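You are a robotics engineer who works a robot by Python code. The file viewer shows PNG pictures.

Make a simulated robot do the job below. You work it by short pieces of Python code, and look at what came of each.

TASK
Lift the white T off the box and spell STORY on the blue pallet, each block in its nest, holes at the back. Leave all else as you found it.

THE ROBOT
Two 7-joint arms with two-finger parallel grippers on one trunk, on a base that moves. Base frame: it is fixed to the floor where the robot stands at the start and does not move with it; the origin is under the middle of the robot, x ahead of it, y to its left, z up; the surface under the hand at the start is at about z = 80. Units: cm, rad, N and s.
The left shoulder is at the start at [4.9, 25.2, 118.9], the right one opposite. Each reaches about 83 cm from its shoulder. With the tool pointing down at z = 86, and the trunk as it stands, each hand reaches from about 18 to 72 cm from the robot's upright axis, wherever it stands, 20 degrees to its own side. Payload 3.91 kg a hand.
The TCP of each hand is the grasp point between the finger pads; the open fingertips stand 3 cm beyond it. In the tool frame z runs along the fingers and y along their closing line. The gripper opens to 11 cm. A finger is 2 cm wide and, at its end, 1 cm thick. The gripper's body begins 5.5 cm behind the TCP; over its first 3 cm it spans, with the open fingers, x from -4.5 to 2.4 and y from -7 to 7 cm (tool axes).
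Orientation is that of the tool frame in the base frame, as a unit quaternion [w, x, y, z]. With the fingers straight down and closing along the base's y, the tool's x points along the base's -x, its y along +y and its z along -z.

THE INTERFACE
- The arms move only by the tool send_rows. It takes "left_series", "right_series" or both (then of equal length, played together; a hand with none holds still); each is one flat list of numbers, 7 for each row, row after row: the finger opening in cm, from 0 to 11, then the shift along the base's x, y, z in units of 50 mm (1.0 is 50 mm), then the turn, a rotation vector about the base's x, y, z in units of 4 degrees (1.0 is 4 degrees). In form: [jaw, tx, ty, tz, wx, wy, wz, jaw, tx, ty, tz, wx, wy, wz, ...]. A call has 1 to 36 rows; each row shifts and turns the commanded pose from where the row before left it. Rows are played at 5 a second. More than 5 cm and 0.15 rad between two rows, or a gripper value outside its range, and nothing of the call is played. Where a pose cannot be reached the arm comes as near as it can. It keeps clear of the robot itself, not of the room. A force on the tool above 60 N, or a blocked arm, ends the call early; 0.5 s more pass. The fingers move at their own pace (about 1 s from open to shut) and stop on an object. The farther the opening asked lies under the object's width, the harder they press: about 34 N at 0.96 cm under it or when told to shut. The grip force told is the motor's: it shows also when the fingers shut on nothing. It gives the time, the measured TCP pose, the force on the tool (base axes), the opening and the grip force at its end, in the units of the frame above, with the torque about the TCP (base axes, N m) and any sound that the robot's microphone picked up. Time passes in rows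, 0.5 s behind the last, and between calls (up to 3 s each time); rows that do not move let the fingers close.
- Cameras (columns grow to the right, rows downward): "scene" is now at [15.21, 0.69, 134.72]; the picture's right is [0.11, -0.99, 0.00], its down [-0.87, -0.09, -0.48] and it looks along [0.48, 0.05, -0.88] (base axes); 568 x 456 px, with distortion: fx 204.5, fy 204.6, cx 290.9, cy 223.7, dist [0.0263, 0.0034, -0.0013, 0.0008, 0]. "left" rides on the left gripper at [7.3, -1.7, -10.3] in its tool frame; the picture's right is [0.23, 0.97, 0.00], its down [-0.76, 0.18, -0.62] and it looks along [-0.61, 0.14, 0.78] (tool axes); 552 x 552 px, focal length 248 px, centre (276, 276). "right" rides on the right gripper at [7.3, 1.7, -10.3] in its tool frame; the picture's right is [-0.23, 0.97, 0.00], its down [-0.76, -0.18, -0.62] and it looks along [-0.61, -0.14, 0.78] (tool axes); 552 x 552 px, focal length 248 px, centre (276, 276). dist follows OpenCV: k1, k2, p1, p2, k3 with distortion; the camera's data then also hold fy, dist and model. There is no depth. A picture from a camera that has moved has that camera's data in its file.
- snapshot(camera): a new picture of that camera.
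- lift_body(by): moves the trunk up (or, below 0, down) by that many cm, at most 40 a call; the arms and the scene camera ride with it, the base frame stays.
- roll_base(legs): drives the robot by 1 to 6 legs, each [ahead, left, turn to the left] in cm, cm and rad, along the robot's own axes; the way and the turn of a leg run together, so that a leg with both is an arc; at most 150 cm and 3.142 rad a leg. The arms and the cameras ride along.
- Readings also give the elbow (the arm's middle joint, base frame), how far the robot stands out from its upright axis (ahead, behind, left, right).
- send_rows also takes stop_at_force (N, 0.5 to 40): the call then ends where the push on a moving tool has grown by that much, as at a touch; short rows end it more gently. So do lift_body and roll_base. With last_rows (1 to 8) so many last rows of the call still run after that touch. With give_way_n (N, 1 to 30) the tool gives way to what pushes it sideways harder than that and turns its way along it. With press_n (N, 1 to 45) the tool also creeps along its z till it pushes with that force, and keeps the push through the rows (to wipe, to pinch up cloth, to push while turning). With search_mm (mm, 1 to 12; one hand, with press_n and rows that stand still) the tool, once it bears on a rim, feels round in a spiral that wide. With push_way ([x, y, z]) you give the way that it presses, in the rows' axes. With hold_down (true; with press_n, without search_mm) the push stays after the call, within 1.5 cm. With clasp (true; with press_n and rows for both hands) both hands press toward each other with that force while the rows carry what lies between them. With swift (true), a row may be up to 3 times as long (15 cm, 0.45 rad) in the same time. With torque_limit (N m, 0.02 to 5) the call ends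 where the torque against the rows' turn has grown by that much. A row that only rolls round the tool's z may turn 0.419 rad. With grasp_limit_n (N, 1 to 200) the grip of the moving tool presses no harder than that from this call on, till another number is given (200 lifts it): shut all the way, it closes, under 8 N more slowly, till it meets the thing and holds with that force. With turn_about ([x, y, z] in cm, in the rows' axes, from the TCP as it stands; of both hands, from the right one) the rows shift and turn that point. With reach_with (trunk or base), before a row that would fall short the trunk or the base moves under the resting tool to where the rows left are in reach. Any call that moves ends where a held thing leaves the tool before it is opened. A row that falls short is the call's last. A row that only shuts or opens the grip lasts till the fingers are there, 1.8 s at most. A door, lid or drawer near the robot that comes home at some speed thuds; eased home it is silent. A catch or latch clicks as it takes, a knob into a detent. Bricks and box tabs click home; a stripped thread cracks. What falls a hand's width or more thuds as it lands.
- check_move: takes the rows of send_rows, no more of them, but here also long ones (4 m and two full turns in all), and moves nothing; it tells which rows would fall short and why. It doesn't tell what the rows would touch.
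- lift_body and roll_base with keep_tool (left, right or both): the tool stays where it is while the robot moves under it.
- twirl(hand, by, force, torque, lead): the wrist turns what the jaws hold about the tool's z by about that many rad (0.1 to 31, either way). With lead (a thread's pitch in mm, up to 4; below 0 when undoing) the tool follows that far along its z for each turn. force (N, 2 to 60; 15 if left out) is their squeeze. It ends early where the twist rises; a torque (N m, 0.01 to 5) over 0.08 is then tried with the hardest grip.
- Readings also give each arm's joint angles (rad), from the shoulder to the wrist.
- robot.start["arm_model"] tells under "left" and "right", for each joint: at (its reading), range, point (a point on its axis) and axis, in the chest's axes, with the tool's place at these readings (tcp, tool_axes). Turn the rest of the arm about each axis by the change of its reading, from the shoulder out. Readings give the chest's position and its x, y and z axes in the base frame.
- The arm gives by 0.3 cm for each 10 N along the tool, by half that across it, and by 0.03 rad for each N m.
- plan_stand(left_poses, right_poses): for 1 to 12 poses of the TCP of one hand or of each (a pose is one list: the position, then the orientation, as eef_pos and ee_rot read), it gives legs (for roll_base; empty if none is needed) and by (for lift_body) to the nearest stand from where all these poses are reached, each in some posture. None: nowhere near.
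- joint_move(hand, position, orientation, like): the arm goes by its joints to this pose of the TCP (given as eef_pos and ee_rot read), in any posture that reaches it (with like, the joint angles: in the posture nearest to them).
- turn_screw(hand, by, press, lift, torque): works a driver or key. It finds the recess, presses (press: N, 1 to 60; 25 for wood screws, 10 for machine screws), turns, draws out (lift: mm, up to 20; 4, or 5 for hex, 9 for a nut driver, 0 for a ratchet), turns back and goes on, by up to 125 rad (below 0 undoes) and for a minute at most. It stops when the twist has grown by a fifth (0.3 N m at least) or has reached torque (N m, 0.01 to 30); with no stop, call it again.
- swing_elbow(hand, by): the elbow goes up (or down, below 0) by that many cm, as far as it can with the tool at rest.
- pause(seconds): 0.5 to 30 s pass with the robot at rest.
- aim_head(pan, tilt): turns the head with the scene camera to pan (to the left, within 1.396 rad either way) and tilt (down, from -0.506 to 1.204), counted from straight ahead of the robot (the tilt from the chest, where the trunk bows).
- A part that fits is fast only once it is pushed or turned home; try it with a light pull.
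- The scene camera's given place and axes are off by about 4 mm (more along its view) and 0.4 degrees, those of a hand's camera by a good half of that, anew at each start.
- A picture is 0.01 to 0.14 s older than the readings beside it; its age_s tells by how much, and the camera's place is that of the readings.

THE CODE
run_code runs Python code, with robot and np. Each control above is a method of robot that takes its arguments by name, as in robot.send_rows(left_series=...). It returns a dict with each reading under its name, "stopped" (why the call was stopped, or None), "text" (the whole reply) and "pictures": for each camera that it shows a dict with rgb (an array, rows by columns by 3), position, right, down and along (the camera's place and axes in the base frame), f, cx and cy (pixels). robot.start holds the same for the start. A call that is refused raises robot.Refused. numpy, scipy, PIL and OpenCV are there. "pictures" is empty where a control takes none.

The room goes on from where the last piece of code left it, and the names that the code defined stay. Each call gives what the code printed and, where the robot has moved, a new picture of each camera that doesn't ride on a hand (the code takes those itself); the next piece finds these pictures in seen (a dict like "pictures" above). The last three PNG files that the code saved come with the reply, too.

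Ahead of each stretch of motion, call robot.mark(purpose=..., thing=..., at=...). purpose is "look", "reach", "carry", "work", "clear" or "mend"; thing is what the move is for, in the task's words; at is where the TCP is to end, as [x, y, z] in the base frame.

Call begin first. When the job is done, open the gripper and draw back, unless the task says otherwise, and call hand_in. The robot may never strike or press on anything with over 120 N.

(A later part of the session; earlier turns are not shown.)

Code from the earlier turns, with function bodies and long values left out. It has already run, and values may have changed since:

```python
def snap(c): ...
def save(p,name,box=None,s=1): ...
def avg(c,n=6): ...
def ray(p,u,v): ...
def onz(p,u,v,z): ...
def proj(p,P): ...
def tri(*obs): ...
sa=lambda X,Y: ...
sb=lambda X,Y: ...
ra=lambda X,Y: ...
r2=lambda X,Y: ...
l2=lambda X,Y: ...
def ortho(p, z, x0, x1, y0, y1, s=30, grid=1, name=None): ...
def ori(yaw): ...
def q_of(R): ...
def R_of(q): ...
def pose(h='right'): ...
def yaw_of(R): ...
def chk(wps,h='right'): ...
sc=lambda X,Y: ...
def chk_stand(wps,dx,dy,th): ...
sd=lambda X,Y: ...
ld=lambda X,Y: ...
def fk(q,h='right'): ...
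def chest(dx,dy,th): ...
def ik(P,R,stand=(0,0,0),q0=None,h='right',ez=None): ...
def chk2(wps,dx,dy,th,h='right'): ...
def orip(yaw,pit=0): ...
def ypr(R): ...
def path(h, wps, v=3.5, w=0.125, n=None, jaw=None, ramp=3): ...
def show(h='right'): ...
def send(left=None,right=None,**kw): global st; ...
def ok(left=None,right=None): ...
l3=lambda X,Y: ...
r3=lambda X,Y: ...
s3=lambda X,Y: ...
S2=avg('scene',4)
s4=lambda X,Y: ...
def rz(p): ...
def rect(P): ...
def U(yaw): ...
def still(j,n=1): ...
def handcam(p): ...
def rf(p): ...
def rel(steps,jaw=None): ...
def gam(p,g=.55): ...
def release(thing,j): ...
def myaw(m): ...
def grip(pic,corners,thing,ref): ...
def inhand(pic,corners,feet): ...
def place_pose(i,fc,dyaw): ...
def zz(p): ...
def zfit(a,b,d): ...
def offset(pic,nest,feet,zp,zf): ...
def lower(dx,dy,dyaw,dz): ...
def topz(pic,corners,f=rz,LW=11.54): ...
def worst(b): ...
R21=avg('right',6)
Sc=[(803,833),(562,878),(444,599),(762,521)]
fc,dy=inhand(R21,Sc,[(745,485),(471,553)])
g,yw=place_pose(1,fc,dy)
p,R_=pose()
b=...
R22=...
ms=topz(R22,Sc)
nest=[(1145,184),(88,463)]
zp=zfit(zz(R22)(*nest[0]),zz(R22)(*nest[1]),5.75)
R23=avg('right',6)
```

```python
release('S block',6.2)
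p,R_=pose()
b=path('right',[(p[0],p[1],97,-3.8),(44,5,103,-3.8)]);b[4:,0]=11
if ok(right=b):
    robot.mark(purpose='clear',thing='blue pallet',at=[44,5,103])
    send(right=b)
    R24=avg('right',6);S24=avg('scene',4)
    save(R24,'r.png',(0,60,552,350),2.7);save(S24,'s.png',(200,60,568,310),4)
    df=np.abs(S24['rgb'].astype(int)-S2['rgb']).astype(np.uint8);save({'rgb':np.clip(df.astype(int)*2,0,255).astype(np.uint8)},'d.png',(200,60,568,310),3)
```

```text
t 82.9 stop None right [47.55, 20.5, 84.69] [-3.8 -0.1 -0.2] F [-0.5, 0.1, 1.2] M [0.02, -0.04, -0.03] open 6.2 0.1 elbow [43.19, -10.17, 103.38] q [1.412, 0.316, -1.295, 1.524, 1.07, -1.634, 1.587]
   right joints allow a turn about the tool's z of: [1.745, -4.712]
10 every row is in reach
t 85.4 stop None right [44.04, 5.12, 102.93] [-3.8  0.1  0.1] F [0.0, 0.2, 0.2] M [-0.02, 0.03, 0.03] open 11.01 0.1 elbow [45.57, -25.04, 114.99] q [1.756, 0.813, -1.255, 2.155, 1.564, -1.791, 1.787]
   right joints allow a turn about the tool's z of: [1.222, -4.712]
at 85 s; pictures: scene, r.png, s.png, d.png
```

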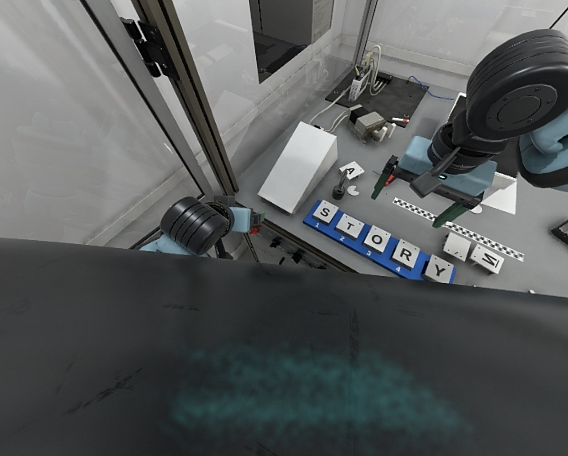

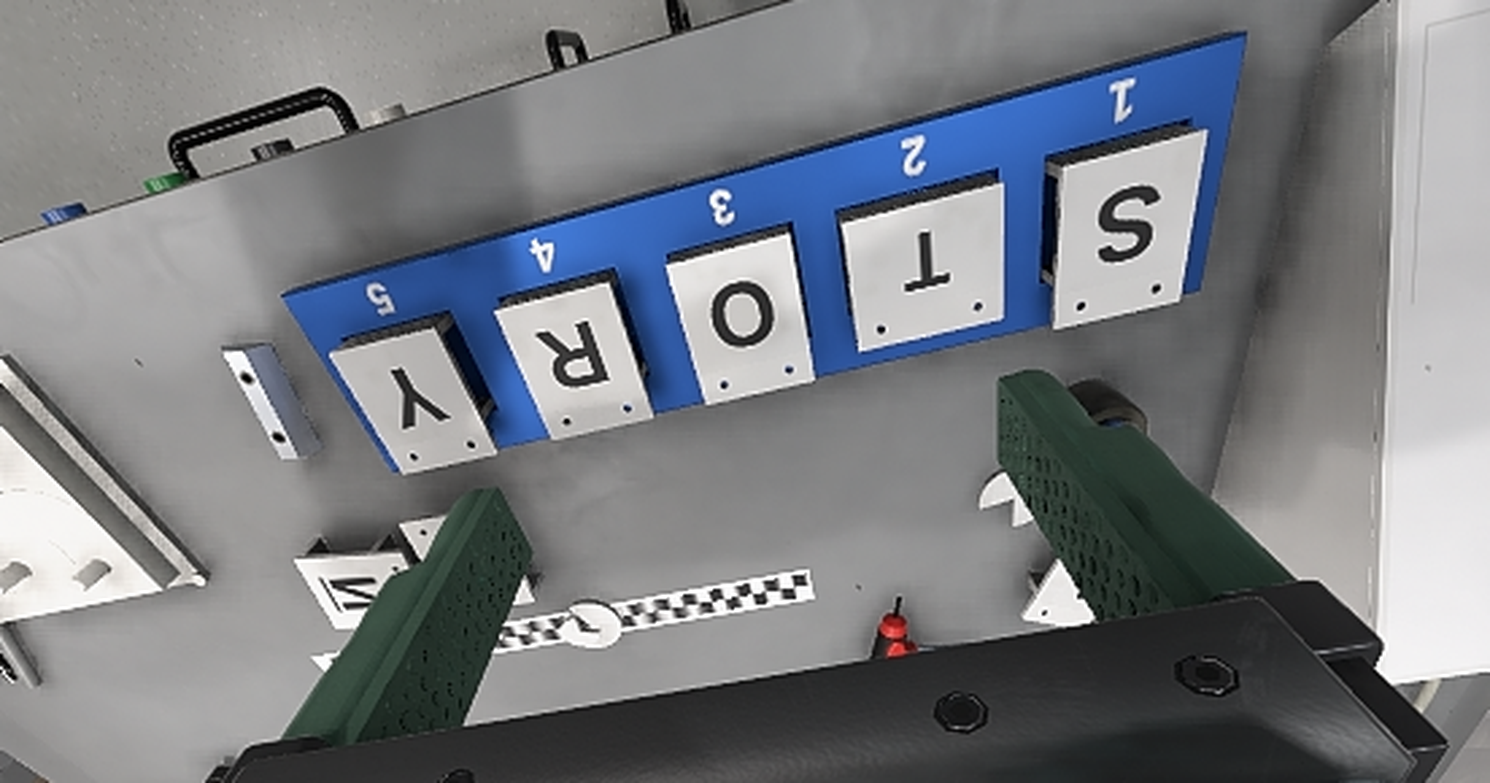

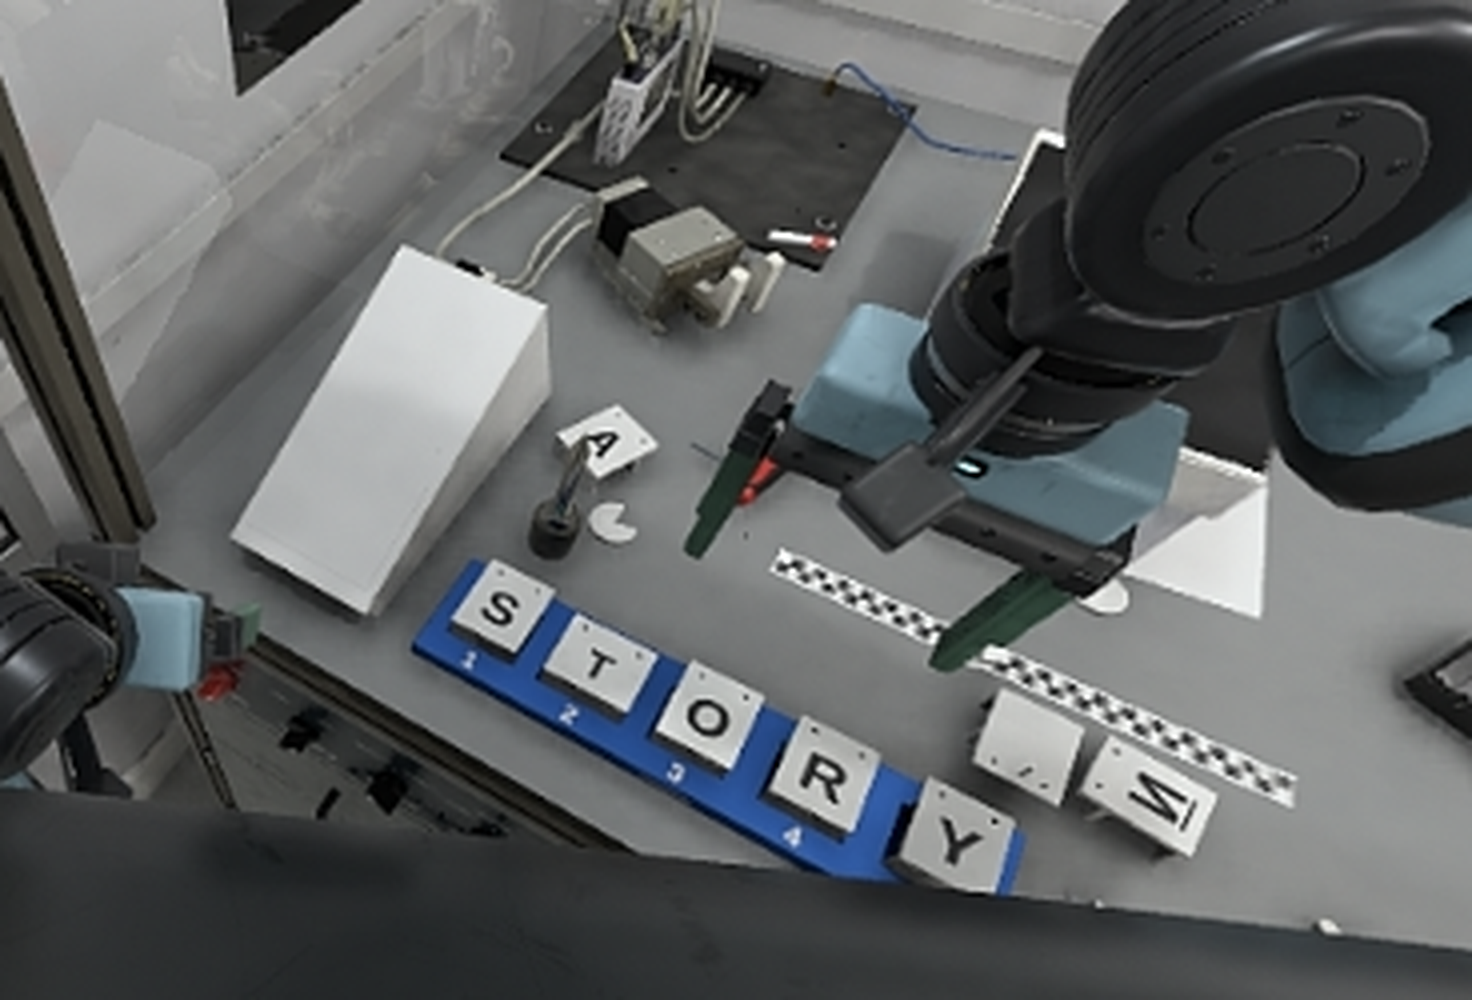

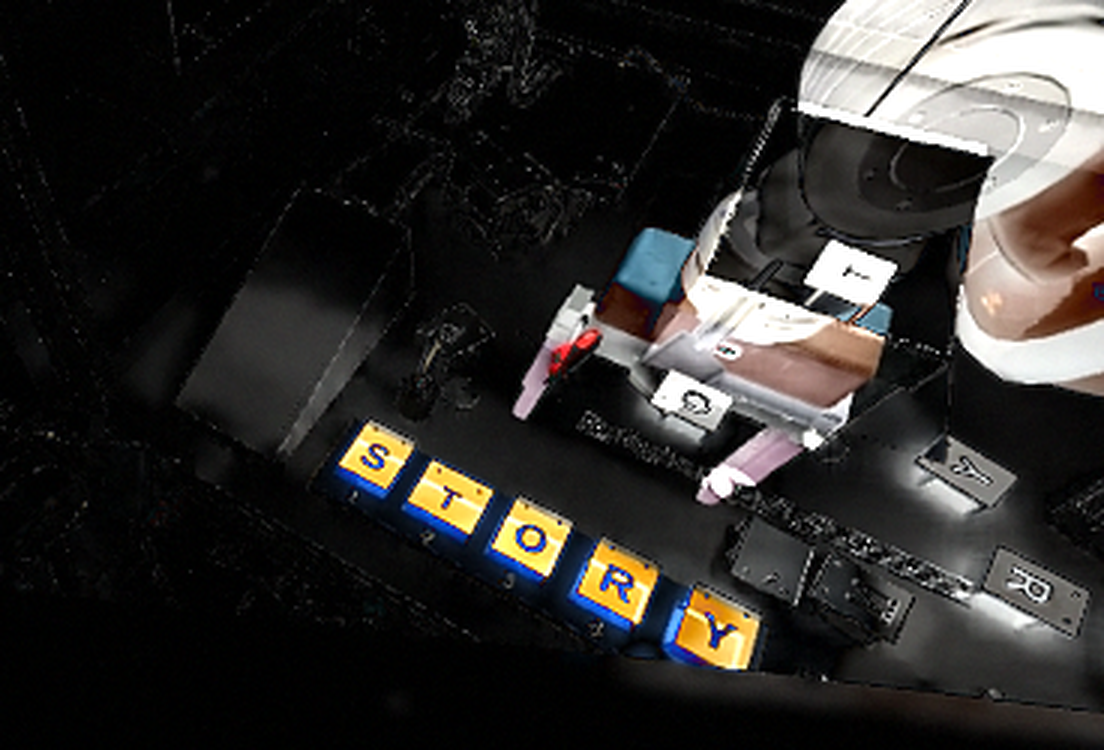

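Request:
hand_in()

```text
Handed in.
```

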